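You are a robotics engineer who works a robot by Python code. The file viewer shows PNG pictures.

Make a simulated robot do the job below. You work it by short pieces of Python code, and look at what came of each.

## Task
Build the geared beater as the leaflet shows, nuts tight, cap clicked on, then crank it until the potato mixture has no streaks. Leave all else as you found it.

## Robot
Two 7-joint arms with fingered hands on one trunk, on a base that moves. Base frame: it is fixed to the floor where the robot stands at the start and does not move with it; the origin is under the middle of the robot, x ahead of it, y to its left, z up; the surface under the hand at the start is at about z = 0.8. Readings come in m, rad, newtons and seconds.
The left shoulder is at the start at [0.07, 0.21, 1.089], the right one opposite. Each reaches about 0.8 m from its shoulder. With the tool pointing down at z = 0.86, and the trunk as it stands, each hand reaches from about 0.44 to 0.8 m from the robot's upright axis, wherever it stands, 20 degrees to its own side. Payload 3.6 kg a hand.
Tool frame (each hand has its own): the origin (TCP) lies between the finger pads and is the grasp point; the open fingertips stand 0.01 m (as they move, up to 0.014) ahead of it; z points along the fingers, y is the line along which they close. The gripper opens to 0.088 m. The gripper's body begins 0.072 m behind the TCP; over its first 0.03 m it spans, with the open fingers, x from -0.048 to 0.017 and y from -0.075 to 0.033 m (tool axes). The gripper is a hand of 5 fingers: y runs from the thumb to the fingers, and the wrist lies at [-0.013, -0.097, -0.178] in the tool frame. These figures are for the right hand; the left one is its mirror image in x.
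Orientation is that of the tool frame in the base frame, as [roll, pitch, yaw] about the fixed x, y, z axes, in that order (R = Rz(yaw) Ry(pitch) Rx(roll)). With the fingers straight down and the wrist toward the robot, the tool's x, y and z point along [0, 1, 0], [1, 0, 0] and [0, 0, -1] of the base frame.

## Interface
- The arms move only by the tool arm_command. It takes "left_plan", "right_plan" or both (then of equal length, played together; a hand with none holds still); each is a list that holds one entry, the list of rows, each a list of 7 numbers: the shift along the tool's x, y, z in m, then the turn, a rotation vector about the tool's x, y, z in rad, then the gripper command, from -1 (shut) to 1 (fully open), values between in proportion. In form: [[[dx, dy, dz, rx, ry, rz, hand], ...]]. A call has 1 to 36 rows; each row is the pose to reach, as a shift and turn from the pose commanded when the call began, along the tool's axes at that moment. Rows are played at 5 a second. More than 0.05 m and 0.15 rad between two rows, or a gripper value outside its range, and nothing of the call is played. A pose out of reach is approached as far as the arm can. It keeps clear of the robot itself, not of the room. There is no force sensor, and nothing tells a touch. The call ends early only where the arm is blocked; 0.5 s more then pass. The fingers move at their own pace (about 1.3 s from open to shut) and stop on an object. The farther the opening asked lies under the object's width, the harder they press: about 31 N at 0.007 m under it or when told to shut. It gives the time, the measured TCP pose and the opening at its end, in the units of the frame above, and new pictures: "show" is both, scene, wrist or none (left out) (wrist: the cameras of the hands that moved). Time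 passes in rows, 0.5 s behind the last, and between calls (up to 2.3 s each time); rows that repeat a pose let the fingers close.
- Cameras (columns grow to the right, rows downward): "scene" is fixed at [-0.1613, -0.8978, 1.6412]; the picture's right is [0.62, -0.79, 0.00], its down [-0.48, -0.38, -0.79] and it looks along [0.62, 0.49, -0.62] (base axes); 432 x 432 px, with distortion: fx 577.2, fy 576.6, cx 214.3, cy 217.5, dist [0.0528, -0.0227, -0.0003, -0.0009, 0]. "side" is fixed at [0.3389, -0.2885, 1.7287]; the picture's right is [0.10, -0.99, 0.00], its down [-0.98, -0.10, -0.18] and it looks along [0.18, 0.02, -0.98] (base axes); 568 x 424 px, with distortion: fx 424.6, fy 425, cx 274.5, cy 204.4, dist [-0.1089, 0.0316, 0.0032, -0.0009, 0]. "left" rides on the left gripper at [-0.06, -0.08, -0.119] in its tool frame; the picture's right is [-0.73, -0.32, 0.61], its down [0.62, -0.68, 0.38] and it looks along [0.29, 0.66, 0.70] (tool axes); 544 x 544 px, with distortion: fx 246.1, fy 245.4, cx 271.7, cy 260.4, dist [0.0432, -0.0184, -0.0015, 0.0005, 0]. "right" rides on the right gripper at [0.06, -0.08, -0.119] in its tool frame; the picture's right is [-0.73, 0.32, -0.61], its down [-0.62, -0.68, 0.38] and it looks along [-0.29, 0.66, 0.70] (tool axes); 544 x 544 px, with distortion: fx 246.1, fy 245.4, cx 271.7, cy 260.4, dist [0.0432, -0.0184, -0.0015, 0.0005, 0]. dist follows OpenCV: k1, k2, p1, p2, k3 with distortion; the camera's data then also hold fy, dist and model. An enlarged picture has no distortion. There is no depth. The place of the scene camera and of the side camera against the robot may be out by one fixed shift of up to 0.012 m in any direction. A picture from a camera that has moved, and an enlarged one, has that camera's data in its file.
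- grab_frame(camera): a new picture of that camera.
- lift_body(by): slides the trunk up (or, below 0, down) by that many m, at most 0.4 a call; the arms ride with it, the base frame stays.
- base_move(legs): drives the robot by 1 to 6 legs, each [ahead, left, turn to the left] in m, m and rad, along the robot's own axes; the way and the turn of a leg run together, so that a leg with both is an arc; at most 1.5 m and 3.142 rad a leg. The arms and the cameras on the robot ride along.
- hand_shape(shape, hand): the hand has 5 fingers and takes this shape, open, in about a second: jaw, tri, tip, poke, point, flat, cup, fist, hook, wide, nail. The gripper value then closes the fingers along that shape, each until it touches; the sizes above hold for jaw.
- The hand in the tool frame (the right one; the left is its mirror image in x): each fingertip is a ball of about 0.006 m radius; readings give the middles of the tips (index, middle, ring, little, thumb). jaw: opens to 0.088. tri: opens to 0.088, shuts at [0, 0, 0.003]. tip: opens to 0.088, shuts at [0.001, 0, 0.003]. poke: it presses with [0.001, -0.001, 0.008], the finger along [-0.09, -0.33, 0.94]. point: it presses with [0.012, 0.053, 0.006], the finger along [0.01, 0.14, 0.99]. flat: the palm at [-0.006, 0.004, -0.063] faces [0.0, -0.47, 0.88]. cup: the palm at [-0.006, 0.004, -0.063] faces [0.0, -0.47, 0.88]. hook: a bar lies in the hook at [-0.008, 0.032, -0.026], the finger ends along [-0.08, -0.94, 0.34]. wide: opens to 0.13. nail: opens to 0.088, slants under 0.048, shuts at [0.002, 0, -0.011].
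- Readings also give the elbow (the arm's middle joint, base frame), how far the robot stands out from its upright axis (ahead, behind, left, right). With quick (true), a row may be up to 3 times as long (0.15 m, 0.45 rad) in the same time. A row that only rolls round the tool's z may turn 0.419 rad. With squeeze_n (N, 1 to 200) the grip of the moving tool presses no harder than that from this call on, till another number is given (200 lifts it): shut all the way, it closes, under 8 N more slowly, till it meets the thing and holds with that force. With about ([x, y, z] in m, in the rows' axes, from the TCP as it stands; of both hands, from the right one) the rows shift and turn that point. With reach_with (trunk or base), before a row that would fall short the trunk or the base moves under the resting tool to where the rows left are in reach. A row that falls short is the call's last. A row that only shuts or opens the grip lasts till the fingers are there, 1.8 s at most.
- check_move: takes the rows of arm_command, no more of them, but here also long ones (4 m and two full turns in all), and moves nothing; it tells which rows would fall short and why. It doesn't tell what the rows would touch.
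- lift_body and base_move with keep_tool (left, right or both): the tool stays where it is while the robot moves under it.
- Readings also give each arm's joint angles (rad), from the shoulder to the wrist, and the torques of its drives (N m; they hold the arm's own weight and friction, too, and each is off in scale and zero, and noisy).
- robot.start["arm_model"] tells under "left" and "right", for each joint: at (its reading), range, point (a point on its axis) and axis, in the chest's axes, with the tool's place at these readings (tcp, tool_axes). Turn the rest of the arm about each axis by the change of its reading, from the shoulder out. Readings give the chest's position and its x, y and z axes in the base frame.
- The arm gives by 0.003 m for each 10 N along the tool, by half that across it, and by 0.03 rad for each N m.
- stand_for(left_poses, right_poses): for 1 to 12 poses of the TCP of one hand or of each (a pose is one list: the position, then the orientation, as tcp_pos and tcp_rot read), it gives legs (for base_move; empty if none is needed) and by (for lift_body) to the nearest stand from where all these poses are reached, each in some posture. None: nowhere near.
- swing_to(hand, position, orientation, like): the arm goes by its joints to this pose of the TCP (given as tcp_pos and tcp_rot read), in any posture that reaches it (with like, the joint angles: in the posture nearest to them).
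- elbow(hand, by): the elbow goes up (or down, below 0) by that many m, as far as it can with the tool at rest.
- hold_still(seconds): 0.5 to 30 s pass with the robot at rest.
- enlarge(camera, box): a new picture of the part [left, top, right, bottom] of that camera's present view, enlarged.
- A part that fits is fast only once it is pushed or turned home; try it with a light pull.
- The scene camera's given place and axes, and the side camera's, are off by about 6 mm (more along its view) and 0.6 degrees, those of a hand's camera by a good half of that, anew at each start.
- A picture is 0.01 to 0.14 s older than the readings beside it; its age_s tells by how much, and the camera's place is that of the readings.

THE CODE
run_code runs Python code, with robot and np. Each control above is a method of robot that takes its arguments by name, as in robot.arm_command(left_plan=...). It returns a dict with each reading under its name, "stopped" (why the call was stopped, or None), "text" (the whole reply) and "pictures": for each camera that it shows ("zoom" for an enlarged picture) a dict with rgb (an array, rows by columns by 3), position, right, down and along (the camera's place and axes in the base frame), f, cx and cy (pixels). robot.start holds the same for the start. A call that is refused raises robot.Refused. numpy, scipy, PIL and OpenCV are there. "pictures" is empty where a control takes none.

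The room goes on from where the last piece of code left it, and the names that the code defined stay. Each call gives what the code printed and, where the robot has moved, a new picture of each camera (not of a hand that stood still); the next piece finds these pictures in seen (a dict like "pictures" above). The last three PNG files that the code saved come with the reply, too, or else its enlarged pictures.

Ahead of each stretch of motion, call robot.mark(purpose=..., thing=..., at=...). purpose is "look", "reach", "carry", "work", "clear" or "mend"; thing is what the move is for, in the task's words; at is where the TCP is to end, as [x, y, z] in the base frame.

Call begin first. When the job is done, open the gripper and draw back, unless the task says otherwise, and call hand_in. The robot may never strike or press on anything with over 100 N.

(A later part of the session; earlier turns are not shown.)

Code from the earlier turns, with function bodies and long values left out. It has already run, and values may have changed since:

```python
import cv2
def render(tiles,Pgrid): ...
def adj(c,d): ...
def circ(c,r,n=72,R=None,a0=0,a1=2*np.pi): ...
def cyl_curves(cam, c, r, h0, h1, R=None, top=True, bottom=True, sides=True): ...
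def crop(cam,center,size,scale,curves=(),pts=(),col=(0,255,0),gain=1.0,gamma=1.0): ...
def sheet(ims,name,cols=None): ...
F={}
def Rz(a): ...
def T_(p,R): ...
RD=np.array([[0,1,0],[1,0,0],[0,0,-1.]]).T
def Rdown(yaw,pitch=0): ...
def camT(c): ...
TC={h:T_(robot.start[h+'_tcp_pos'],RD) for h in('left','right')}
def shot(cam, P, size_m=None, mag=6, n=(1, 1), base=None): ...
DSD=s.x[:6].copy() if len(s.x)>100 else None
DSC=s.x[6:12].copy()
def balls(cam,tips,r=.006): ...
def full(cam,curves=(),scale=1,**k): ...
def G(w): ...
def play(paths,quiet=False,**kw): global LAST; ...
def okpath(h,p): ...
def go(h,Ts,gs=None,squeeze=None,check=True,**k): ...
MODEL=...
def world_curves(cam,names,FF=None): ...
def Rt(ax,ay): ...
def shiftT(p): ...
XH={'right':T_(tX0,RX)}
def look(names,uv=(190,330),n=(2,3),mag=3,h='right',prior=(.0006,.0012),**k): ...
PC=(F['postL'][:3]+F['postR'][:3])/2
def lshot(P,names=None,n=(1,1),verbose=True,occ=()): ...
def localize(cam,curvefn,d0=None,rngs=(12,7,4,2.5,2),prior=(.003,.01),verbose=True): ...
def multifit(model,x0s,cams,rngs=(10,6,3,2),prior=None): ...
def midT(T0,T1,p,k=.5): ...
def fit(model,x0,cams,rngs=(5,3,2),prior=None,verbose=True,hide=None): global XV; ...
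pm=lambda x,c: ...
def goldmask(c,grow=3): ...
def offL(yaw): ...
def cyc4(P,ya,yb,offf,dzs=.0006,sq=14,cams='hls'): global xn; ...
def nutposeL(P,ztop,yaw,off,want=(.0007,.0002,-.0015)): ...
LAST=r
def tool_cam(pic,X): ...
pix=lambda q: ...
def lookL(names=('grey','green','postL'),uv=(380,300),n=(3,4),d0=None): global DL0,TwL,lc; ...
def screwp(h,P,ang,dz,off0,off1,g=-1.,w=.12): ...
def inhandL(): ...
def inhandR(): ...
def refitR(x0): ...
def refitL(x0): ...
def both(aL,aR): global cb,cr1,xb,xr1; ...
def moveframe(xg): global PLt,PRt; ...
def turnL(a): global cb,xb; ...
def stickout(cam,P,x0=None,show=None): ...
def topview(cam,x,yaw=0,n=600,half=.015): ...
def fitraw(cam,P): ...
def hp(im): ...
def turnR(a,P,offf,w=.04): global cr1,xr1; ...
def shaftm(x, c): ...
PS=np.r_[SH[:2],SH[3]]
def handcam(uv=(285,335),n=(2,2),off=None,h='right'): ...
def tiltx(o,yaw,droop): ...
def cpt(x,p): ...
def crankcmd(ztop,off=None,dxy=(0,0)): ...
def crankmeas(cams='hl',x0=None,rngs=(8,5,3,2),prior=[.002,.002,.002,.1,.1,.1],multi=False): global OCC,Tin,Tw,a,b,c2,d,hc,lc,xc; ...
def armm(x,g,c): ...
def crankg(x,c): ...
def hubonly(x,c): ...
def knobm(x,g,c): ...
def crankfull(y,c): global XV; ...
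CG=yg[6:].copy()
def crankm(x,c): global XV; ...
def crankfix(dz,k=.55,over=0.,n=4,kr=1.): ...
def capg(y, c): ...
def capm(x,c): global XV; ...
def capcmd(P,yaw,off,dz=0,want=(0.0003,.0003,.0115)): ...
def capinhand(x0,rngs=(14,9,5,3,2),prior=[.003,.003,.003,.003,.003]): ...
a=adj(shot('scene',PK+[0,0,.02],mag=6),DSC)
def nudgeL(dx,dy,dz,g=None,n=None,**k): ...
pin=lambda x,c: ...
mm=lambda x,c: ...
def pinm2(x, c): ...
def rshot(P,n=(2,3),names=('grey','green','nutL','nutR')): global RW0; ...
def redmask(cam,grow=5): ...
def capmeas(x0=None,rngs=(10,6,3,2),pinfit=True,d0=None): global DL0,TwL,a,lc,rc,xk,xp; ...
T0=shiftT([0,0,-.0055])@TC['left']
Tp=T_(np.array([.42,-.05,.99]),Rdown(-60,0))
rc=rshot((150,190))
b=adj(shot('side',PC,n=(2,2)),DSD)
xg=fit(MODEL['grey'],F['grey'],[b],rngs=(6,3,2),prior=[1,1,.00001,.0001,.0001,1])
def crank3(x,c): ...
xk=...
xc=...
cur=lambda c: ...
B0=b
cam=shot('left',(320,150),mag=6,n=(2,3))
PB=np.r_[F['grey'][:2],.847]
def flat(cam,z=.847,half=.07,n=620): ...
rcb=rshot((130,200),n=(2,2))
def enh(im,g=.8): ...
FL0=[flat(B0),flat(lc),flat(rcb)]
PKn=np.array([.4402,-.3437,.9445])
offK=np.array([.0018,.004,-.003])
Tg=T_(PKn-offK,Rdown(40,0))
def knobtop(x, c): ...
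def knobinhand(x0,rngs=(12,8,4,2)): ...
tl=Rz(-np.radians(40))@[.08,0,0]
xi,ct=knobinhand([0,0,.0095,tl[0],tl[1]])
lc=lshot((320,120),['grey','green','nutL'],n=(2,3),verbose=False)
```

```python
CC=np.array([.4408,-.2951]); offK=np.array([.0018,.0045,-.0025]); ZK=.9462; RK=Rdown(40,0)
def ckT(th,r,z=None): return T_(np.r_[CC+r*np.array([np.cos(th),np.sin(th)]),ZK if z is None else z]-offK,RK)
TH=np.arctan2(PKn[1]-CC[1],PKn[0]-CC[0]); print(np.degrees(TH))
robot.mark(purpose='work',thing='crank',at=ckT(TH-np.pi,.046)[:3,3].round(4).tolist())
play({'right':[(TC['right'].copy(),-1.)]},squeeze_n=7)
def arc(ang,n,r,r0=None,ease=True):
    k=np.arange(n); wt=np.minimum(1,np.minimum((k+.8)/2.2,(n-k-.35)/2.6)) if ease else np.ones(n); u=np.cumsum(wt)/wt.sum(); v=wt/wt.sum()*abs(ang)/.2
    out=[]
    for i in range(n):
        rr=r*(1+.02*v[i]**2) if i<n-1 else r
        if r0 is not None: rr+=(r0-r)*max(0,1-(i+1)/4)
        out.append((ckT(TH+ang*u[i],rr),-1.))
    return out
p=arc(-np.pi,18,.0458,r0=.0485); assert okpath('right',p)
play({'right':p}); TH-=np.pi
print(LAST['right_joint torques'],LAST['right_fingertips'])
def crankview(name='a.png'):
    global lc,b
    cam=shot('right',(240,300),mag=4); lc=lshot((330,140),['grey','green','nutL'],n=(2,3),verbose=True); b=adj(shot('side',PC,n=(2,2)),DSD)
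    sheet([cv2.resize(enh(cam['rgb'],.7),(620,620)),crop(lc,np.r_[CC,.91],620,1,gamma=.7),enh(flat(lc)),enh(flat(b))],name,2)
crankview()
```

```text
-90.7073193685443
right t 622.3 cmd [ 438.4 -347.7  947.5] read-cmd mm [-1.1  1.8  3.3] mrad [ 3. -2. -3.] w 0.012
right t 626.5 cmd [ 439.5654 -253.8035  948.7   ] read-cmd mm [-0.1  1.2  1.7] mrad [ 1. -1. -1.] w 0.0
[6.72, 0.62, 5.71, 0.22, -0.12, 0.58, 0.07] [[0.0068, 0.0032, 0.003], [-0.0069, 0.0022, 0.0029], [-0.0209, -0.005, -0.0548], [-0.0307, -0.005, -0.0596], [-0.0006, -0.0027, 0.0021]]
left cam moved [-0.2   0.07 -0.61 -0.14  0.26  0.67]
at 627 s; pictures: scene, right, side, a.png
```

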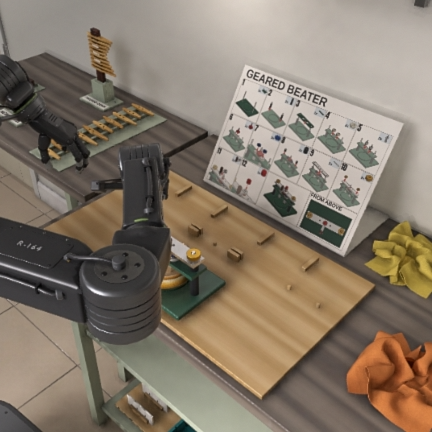

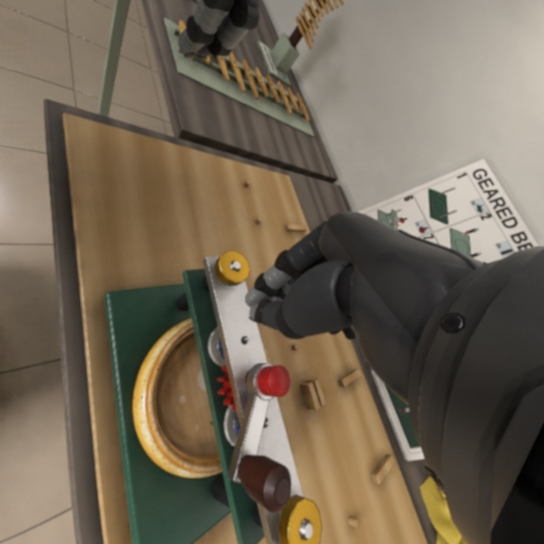

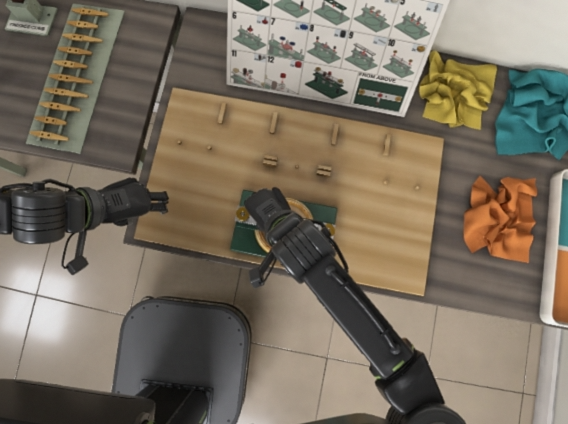

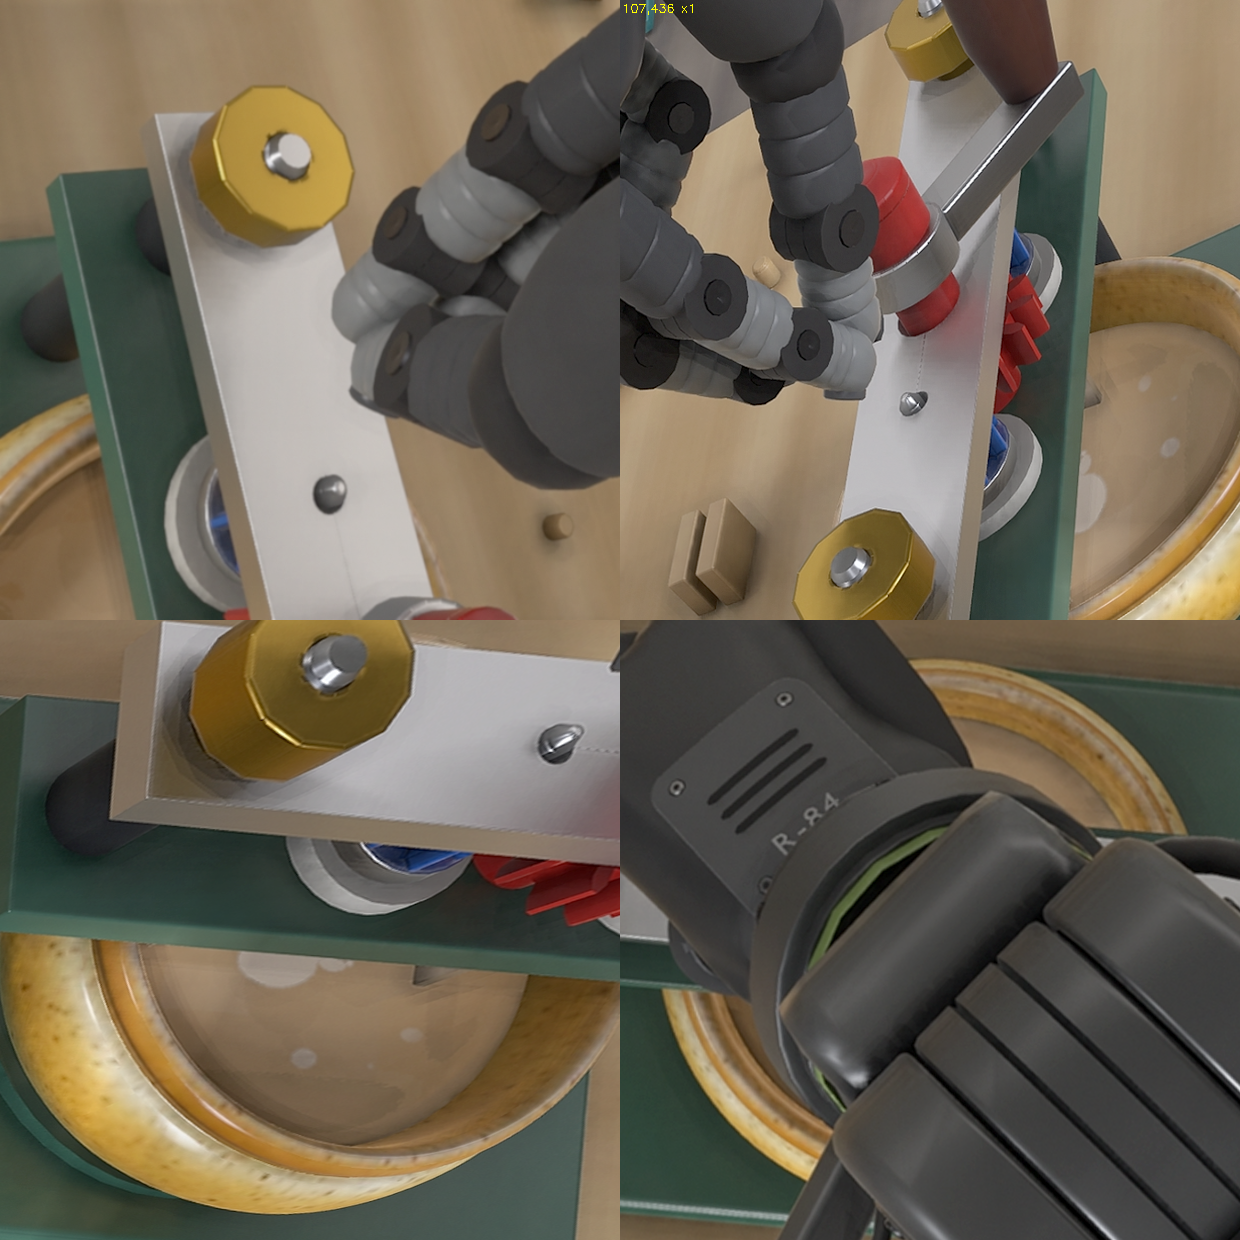

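```python
OCC=[]
c2,d,Tw=look(['grey','green','nutL'],uv=(230,400),n=(3,4),mag=5,prior=(.0008,.001)); hc=c2
xc=multifit(crank3,[np.r_[CC,.9275,*(Rz(a_+np.pi/2)@[.08,0,0])[:2],a_] for a_ in np.radians([-112,-116,-120,-124,-128])],[dict(hc,hand=True)],rngs=(14,8,5,3,2),prior=[.001,.001,.0005,.04,.04,.1]); print(np.degrees(xc[5]),'knob top',cpt(xc,[CG[4],0,CG[5]]))
kz=shot('right',(268,480),mag=6); gz=shot('right',(225,390),mag=5); lz=shot('left',(332,150),mag=6)
sheet([crop(hc,cpt(xc,[.022,0,0]),1000,.6,crank3(xc,dict(hc,hand=True)),gamma=.7),full(kz,gamma=.45),full(gz,gamma=.7),full(lz,gamma=.7)],'a.png',2)
```

```text
loc [ 0.6   0.36 -0.55  0.32 -0.29  0.28] med 0.68 n 412
toolW [ 441.9387 -249.7648  945.3822] -cmd [ 2.37  4.04 -3.32] mrad [ 1.3 -1.5 -0.6]
best 0.48 [  439.49  -296.37   927.31   117.81   -24.23 -2259.5 ]
-129.4599662219313 knob top [ 0.4102 -0.3345  0.9535]
at 627 s; pictures: a.png
```

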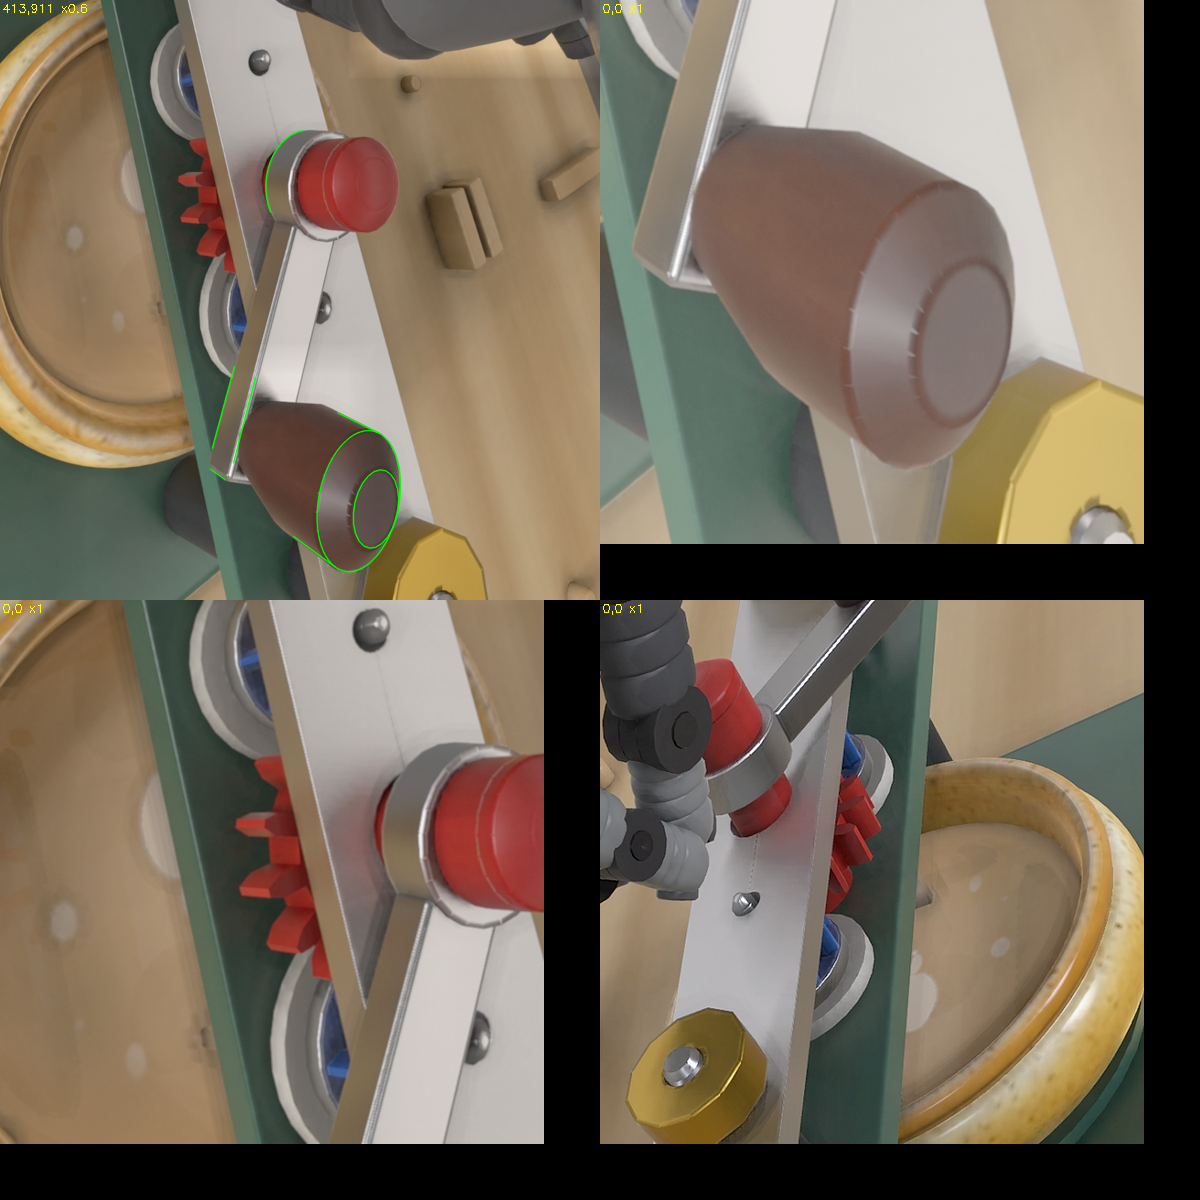

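```python
ZK=.948; offK=np.array([.002,.0043,-.003]); RP=.051
robot.mark(purpose='mend',thing='crank',at=ckT(np.radians(-118),RP)[:3,3].round(4).tolist())
ang=np.radians(-118)-(TH+2*np.pi); print(np.degrees(ang))
p=arc(ang,17,RP,r0=.0458); assert okpath('right',p)
play({'right':p},squeeze_n=20); TH=np.radians(-118)
print(LAST['right_joint torques'],LAST['right_fingertips'])
def crankstate(guess=None):
    global lc,xc,b,a
    lc=lshot((330,130),['grey','green','nutL'],n=(2,3),verbose=False); a=adj(shot('scene',np.r_[CC,.92],mag=4),DSC)
    cam=shot('right',(235,300),mag=3)
    sheet([cv2.resize(enh(cam['rgb'],.7),(620,620)),crop(lc,np.r_[CC,.925],700,620/700,world_curves(lc,['grey']),gamma=.7),enh(flat(lc)),cv2.resize(enh(a['rgb'],.7),(620,620))],'a.png',2)
crankstate()
```

```text
-207.29268063145568
right t 630.3 cmd [ 414.857  -344.4303  951.    ] read-cmd mm [-1.6 -0.3  0.9] mrad [-1. -3. -1.] w 0.0
[4.02, 1.12, 5.8, 0.14, 0.17, 0.51, 0.06] [[0.0068, 0.0032, 0.003], [-0.0074, 0.0016, 0.0019], [-0.021, -0.0025, -0.0547], [-0.0306, -0.0044, -0.0592], [-0.0003, 0.0005, 0.0009]]
at 630 s; pictures: scene, right, side, a.png
```

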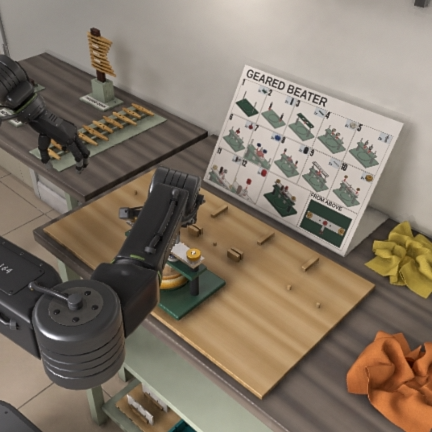

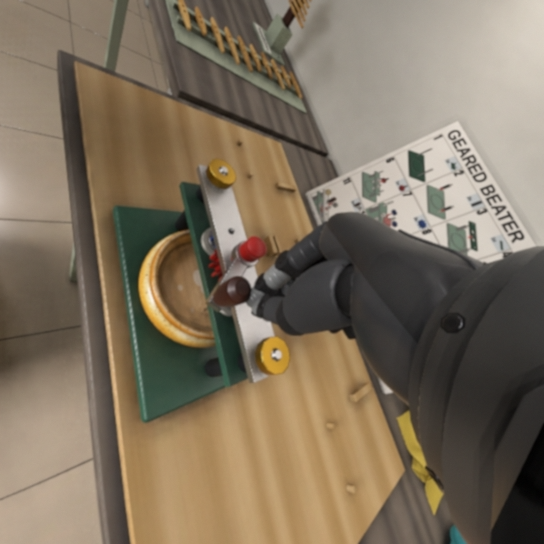

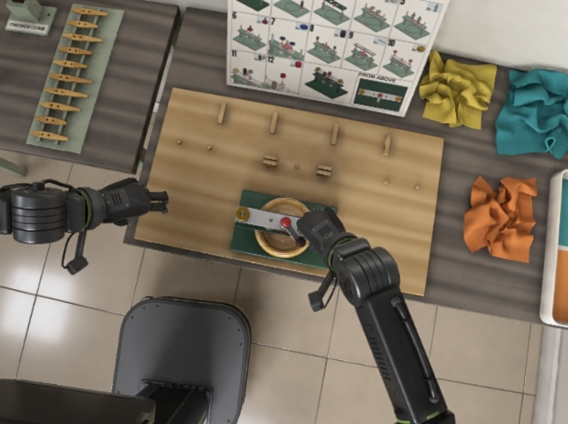

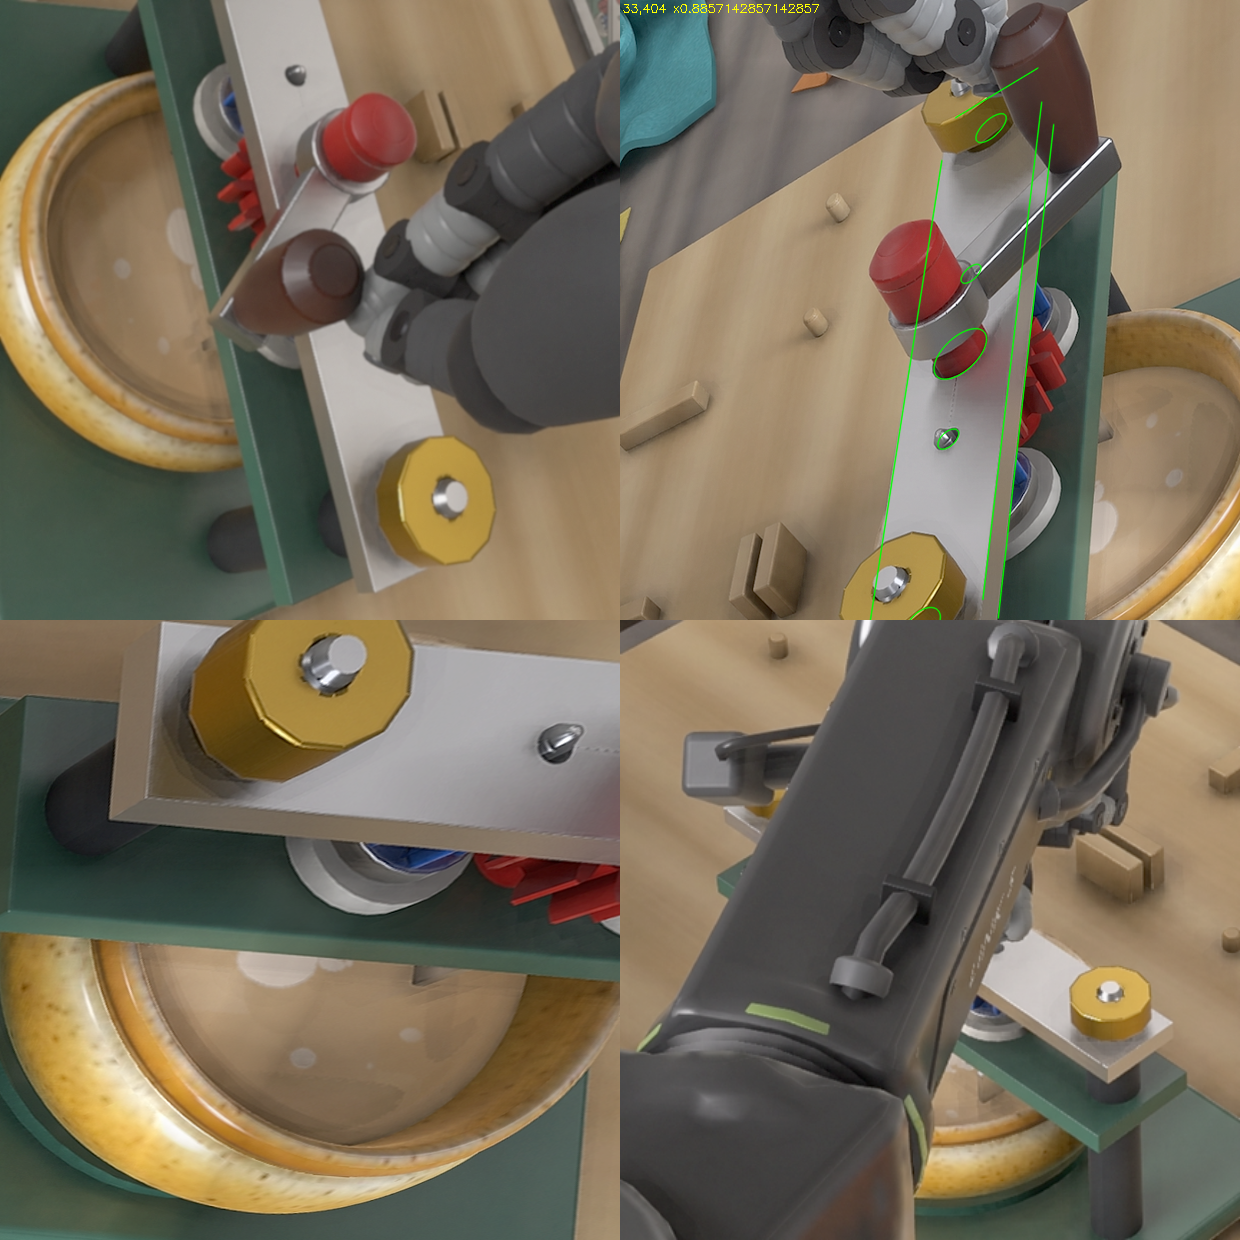

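```python
robot.mark(purpose='work',thing='crank',at=ckT(TH-np.pi/2,RP)[:3,3].round(4).tolist())
p=arc(-np.pi/2,10,RP); assert okpath('right',p)
play({'right':p}); TH-=np.pi/2
print(LAST['right_joint torques'],LAST['right_fingertips'])
crankstate()
```

```text
right t 632.7 cmd [ 393.7697 -275.457   951.    ] read-cmd mm [0.7 1.1 2.8] mrad [ 3. -1. -3.] w 0.0
[4.02, 0.0, 5.16, 0.38, 0.16, 0.73, 0.1] [[0.0058, 0.0022, 0.0029], [-0.0065, -0.0003, 0.0023], [-0.021, -0.0025, -0.0547], [-0.0306, -0.0044, -0.0592], [-0.0003, 0.0005, 0.0009]]
at 633 s; pictures: scene, right, side, a.png
```

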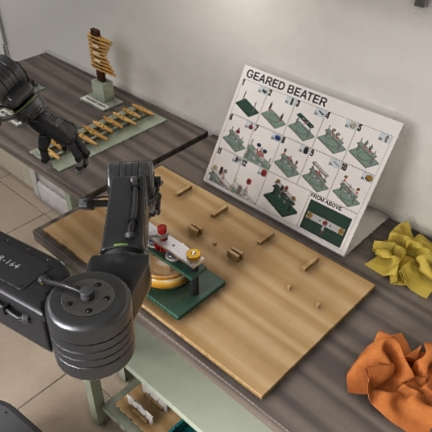

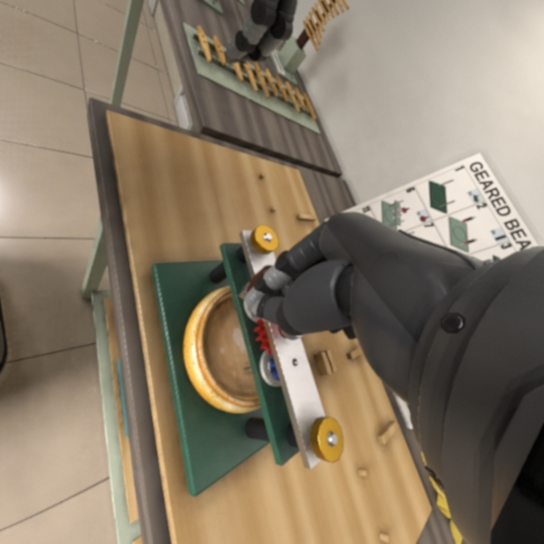

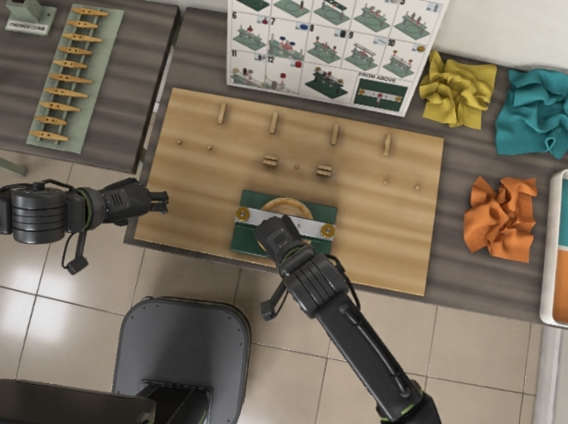

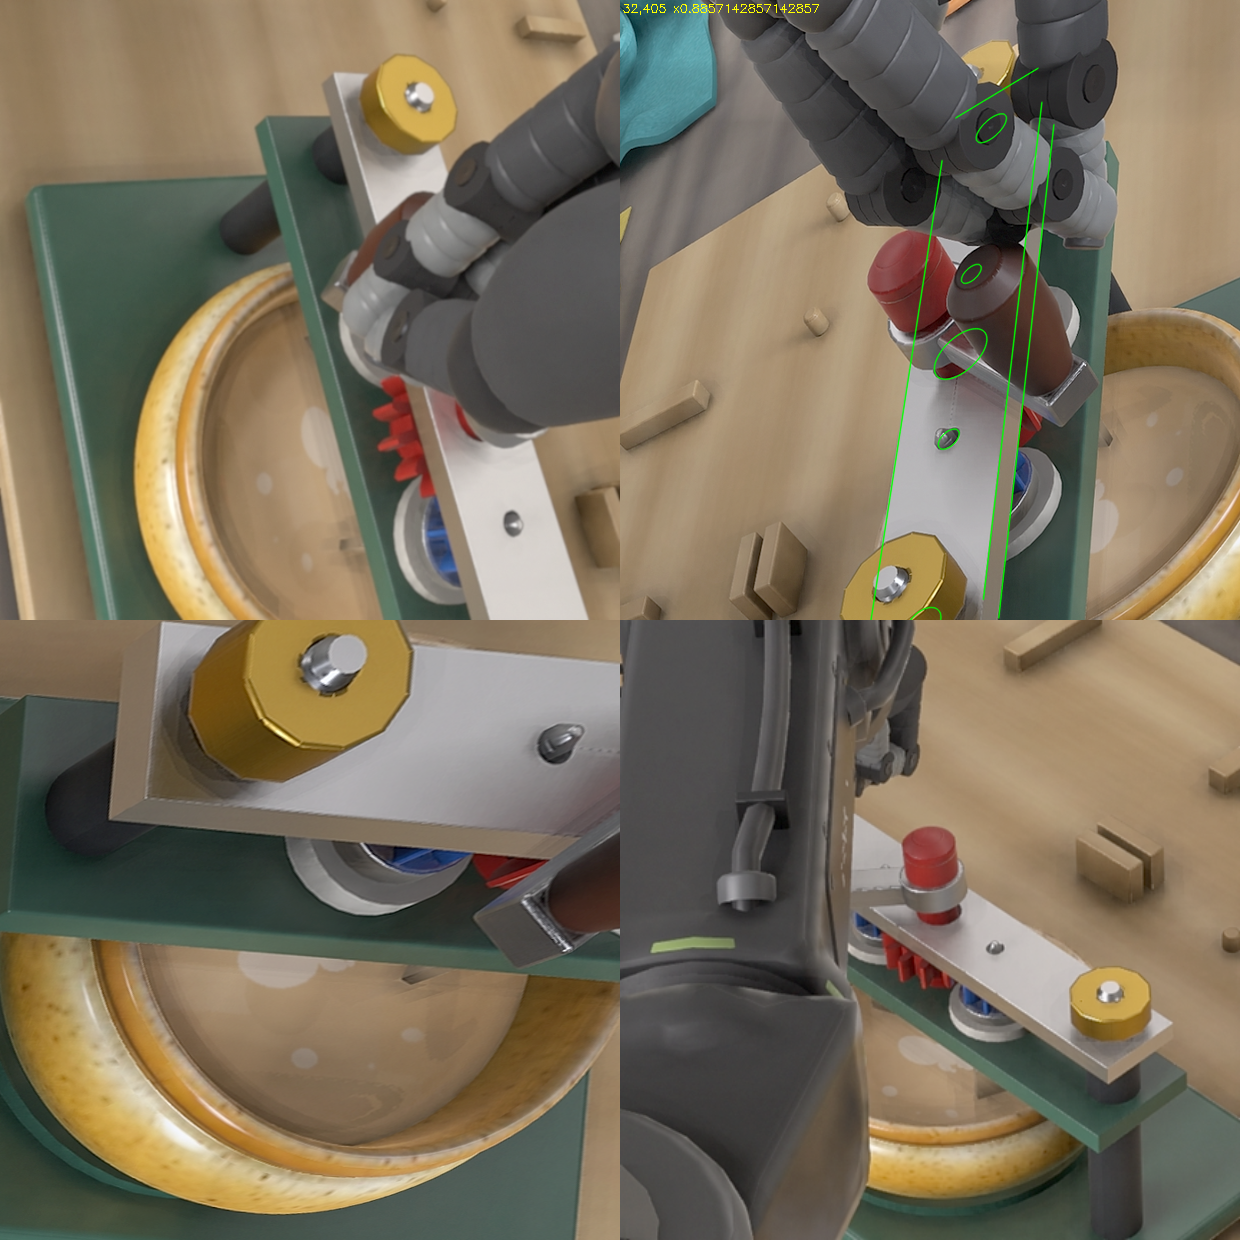

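```python
ZK=.9467
def crankon(turns,n=36):
    global TH
    ang=-2*np.pi*turns; p=arc(ang,n,RP); assert okpath('right',p)
    robot.mark(purpose='work',thing='crank',at=p[-1][0][:3,3].round(4).tolist())
    r=play({'right':p}); TH+=ang; return r
crankon(1.5); print(np.degrees(TH)%360,LAST['right_joint torques'])
crankstate()
```

```text
right t 640.6 cmd [ 483.8303 -323.343   949.7   ] read-cmd mm [-0.8 -1.   1.8] mrad [ 2. -1. -1.] w 0.0
332.0 [7.96, 1.06, 6.17, 0.06, 0.07, 0.43, 0.07]
at 647 s; pictures: scene, right, side, a.png
```

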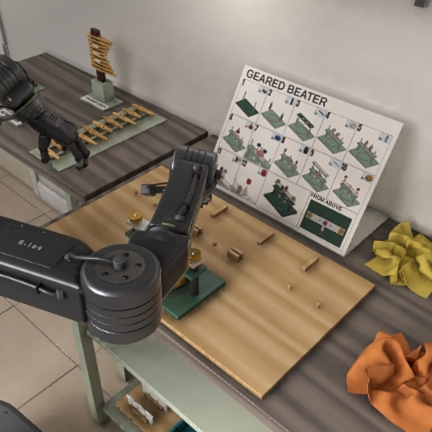

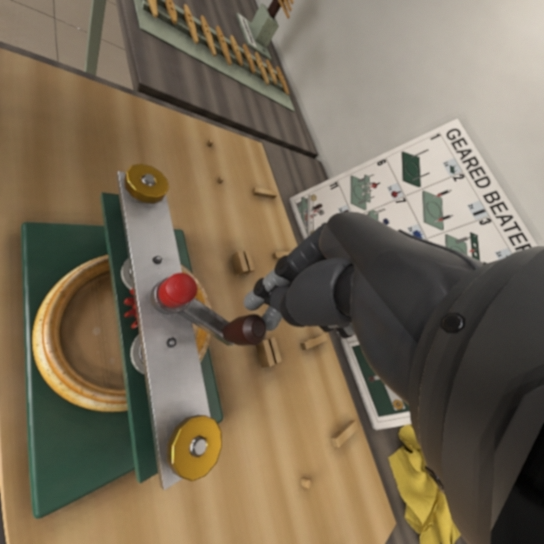

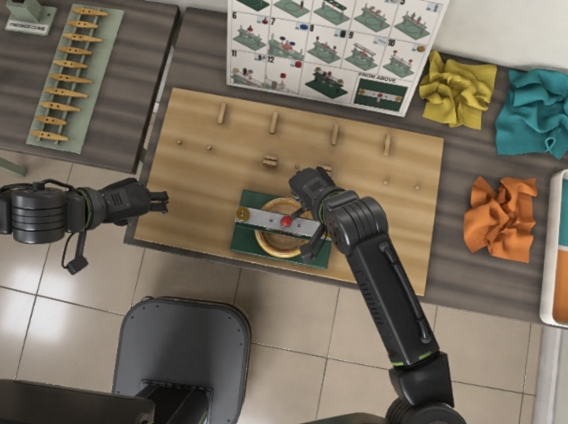

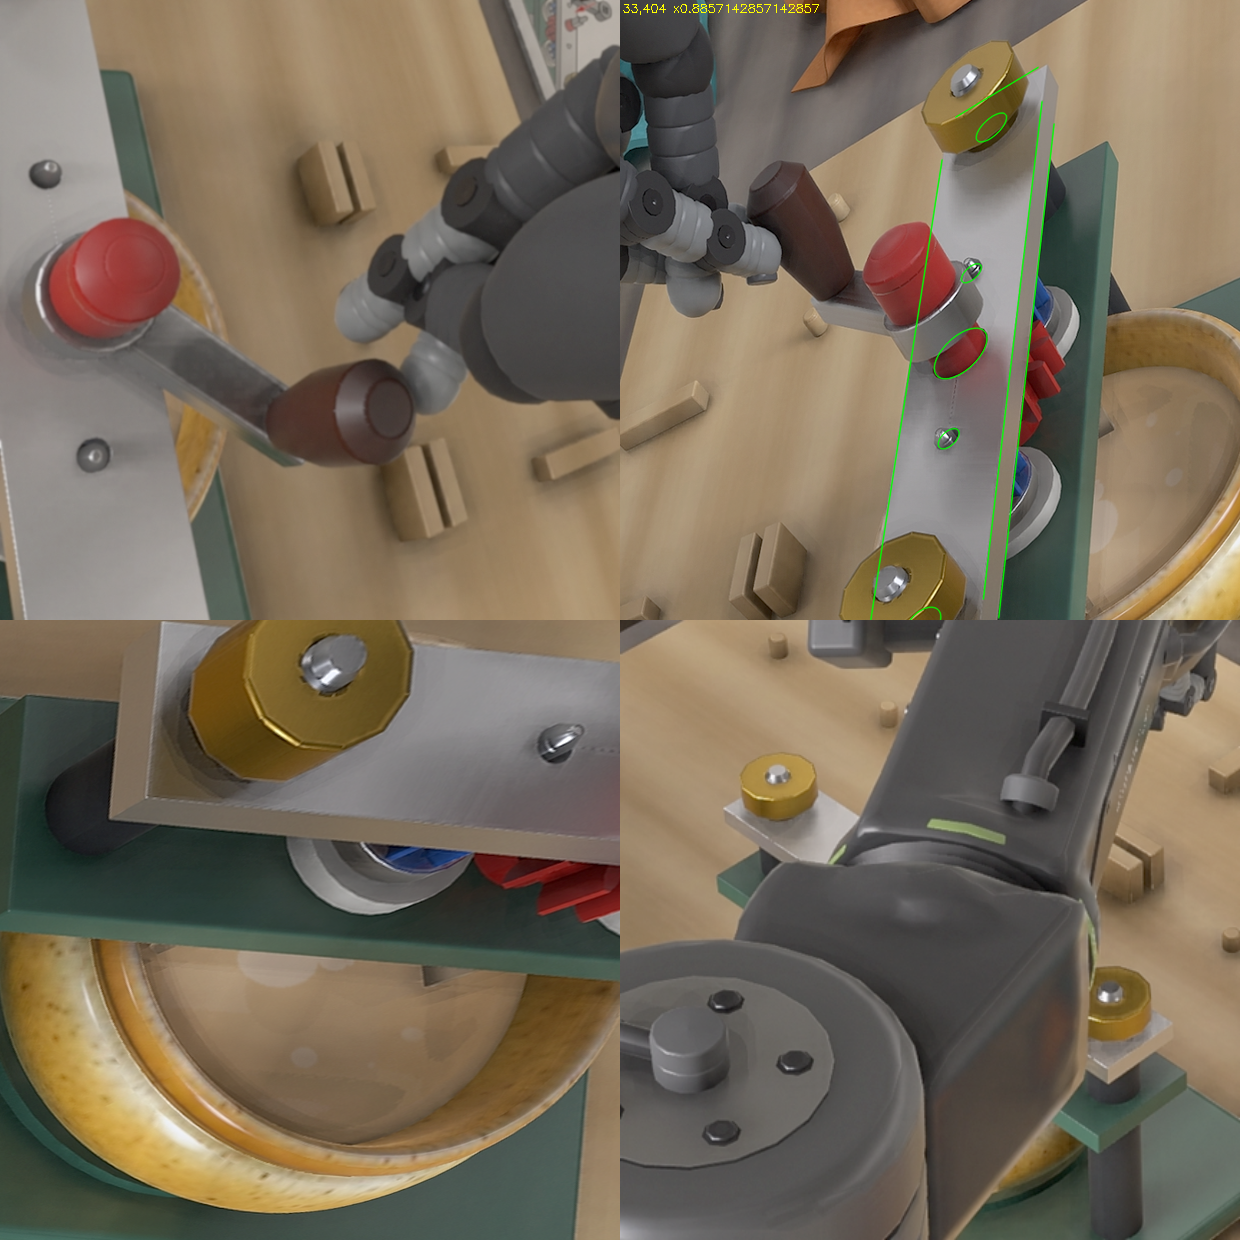

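```python
print(LAST['right_fingertips'],LAST['right_width'])
def contrast(im):
    f=im.astype(float)
    pin_=f[330:356,250:295].reshape(-1,3).mean(0); out=np.r_[f[330:356,205:228].reshape(-1,3),f[374:390,250:295].reshape(-1,3)].mean(0)
    s=f[434:444,298:308].reshape(-1,3).mean(0); so=np.r_[f[434:444,278:288].reshape(-1,3),f[434:444,320:330].reshape(-1,3)].mean(0)
    return (pin_/out).round(3),(s/so).round(3)
FL1=flat(lc)
print(contrast(FL0[1]),contrast(FL1))
sheet([enh(FL0[1][300:560,100:560],.7),enh(FL1[300:560,100:560],.7)],'a.png')
```

```text
[[0.0064, -0.003, 0.0014], [-0.0077, -0.006, -0.0018], [-0.0209, -0.0044, -0.0546], [-0.0298, -0.0051, -0.0591], [0.0, 0.0111, -0.0033]] 0.0
(array([1.053, 1.217, 1.462]), array([1.061, 1.185, 1.449])) (array([0.977, 1.069, 1.233]), array([1.033, 1.097, 1.254]))
at 647 s; pictures: a.png
```

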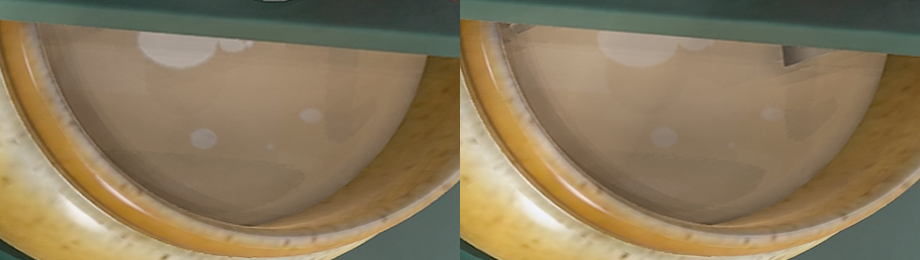

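```python
ZK=.9462
def crankon(turns,n=36,g=G(.004)):
    global TH
    ang=-2*np.pi*turns; p=[(T,g) for T,_ in arc(ang,n,RP)]; assert okpath('right',p)
    robot.mark(purpose='work',thing='crank',at=p[-1][0][:3,3].round(4).tolist())
    r=play({'right':p}); TH+=ang; return r
crankon(2); print(np.degrees(TH)%360,LAST['right_joint torques'],LAST['right_fingertips'])
crankstate(); FL2=flat(lc); print(contrast(FL2))
```

```text
right t 656.9 cmd [ 483.8303 -323.343   949.2   ] read-cmd mm [0.6 1.1 1.8] mrad [ 2. -1. -1.] w 0.0035
332.0000000000002 [7.09, 2.13, 6.19, 0.15, 0.1, 0.33, 0.0] [[0.0065, 0.0083, 0.0027], [-0.0069, 0.0075, 0.0026], [-0.0204, -0.0058, -0.0457], [-0.0303, -0.0055, -0.0519], [0.0, -0.0084, 0.0016]]
(array([0.924, 0.942, 0.94 ]), array([0.993, 0.994, 0.991]))
at 657 s; pictures: scene, right, side, a.png
```

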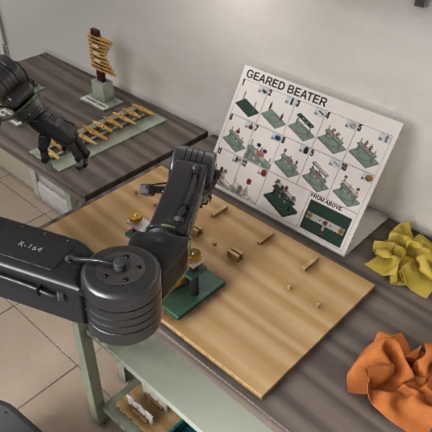

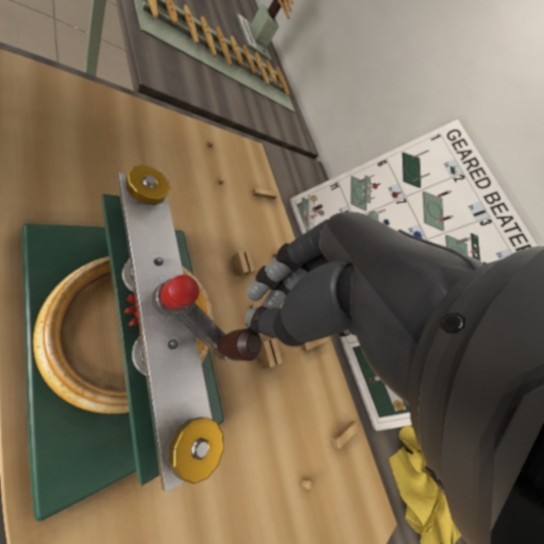

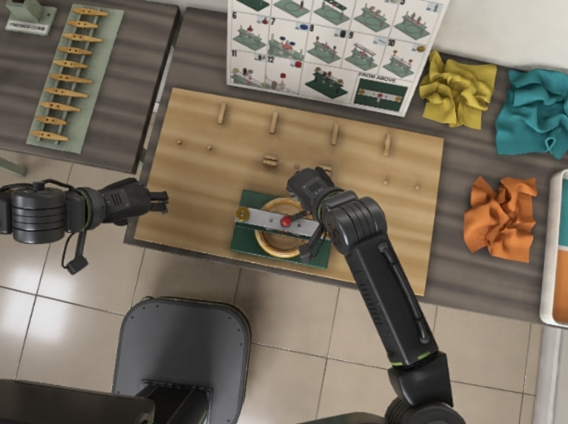

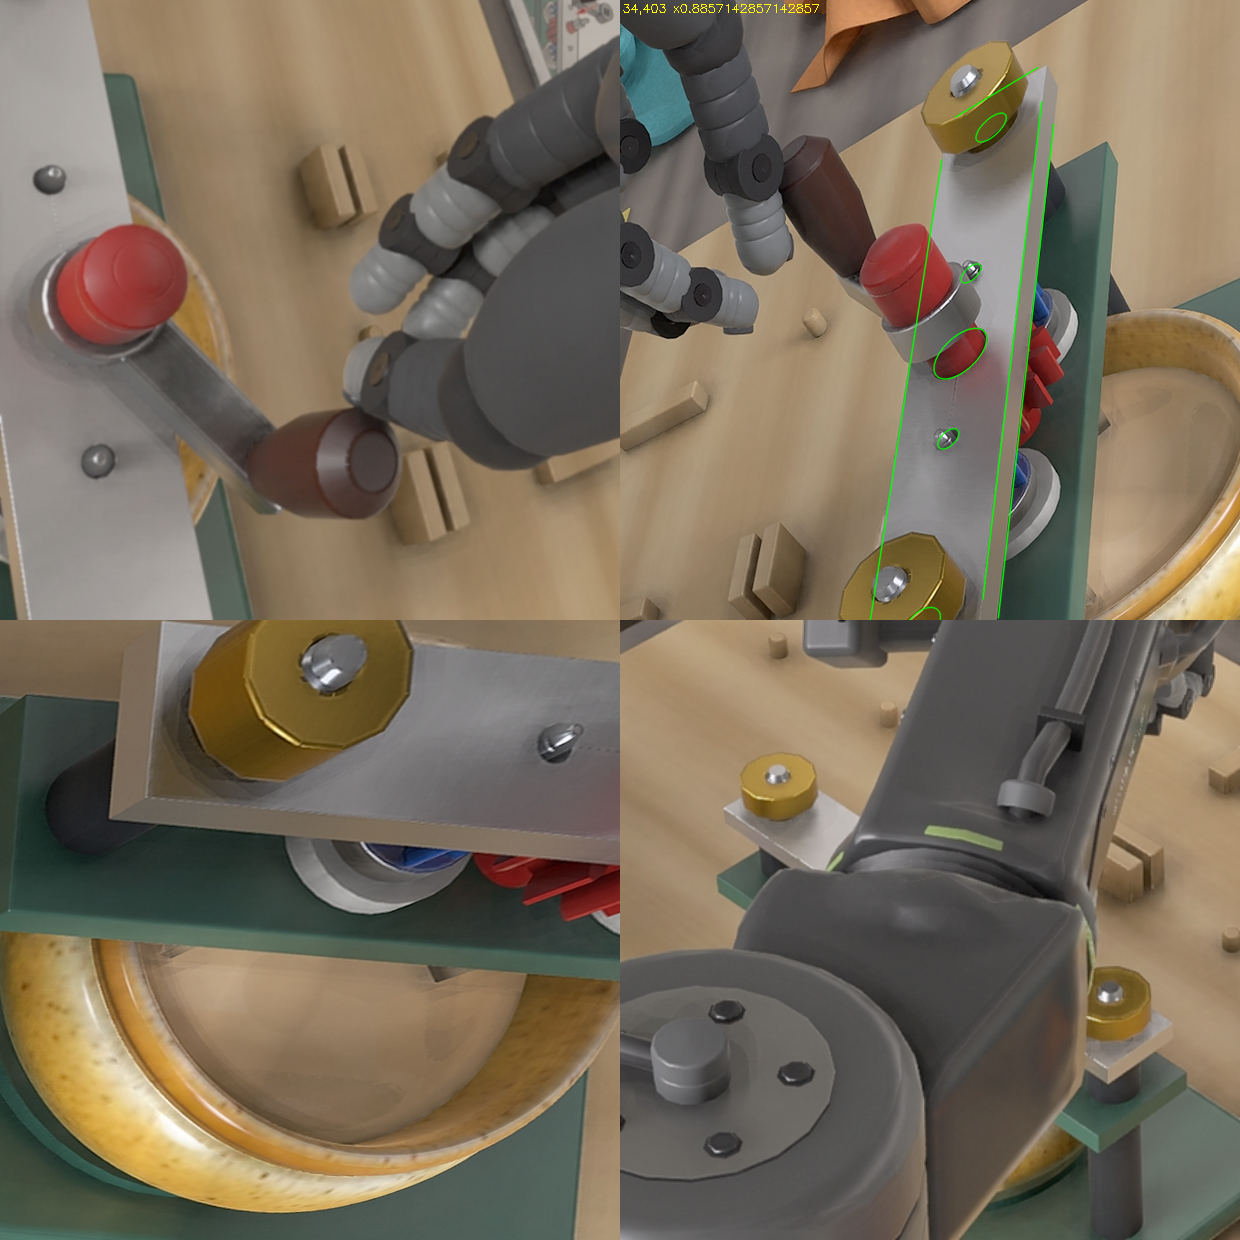

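```python
crankon(1.35,n=26); print(np.degrees(TH)%360,LAST['right_joint torques'])
crankstate(); FL3=flat(lc); print(contrast(FL3))
def stretch(im):
    f=cv2.GaussianBlur(im.astype(float),(0,0),1.2); r=f[...,2]/(f[...,0]+1); m=np.median(r[60:200,100:300]); return np.repeat(np.clip(128+(r-m)*1200,0,255).astype(np.uint8)[...,None],3,-1)
ims=[F_[300:560,100:560] for F_ in(FL0[1],FL1,FL2,FL3)]
sheet([enh(i,.7) for i in ims]+[stretch(i) for i in ims],'b.png',4)
```

```text
right t 662.7 cmd [ 392.9615 -321.7569  949.2   ] read-cmd mm [-0.8 -0.   2.9] mrad [ 2. -1. -1.] w 0.0046
206.00000000000023 [3.75, 1.31, 5.47, 0.21, 0.21, 0.48, 0.1]
(array([0.913, 0.934, 0.931]), array([0.993, 0.992, 0.993]))
at 663 s; pictures: scene, right, side, a.png, b.png
```

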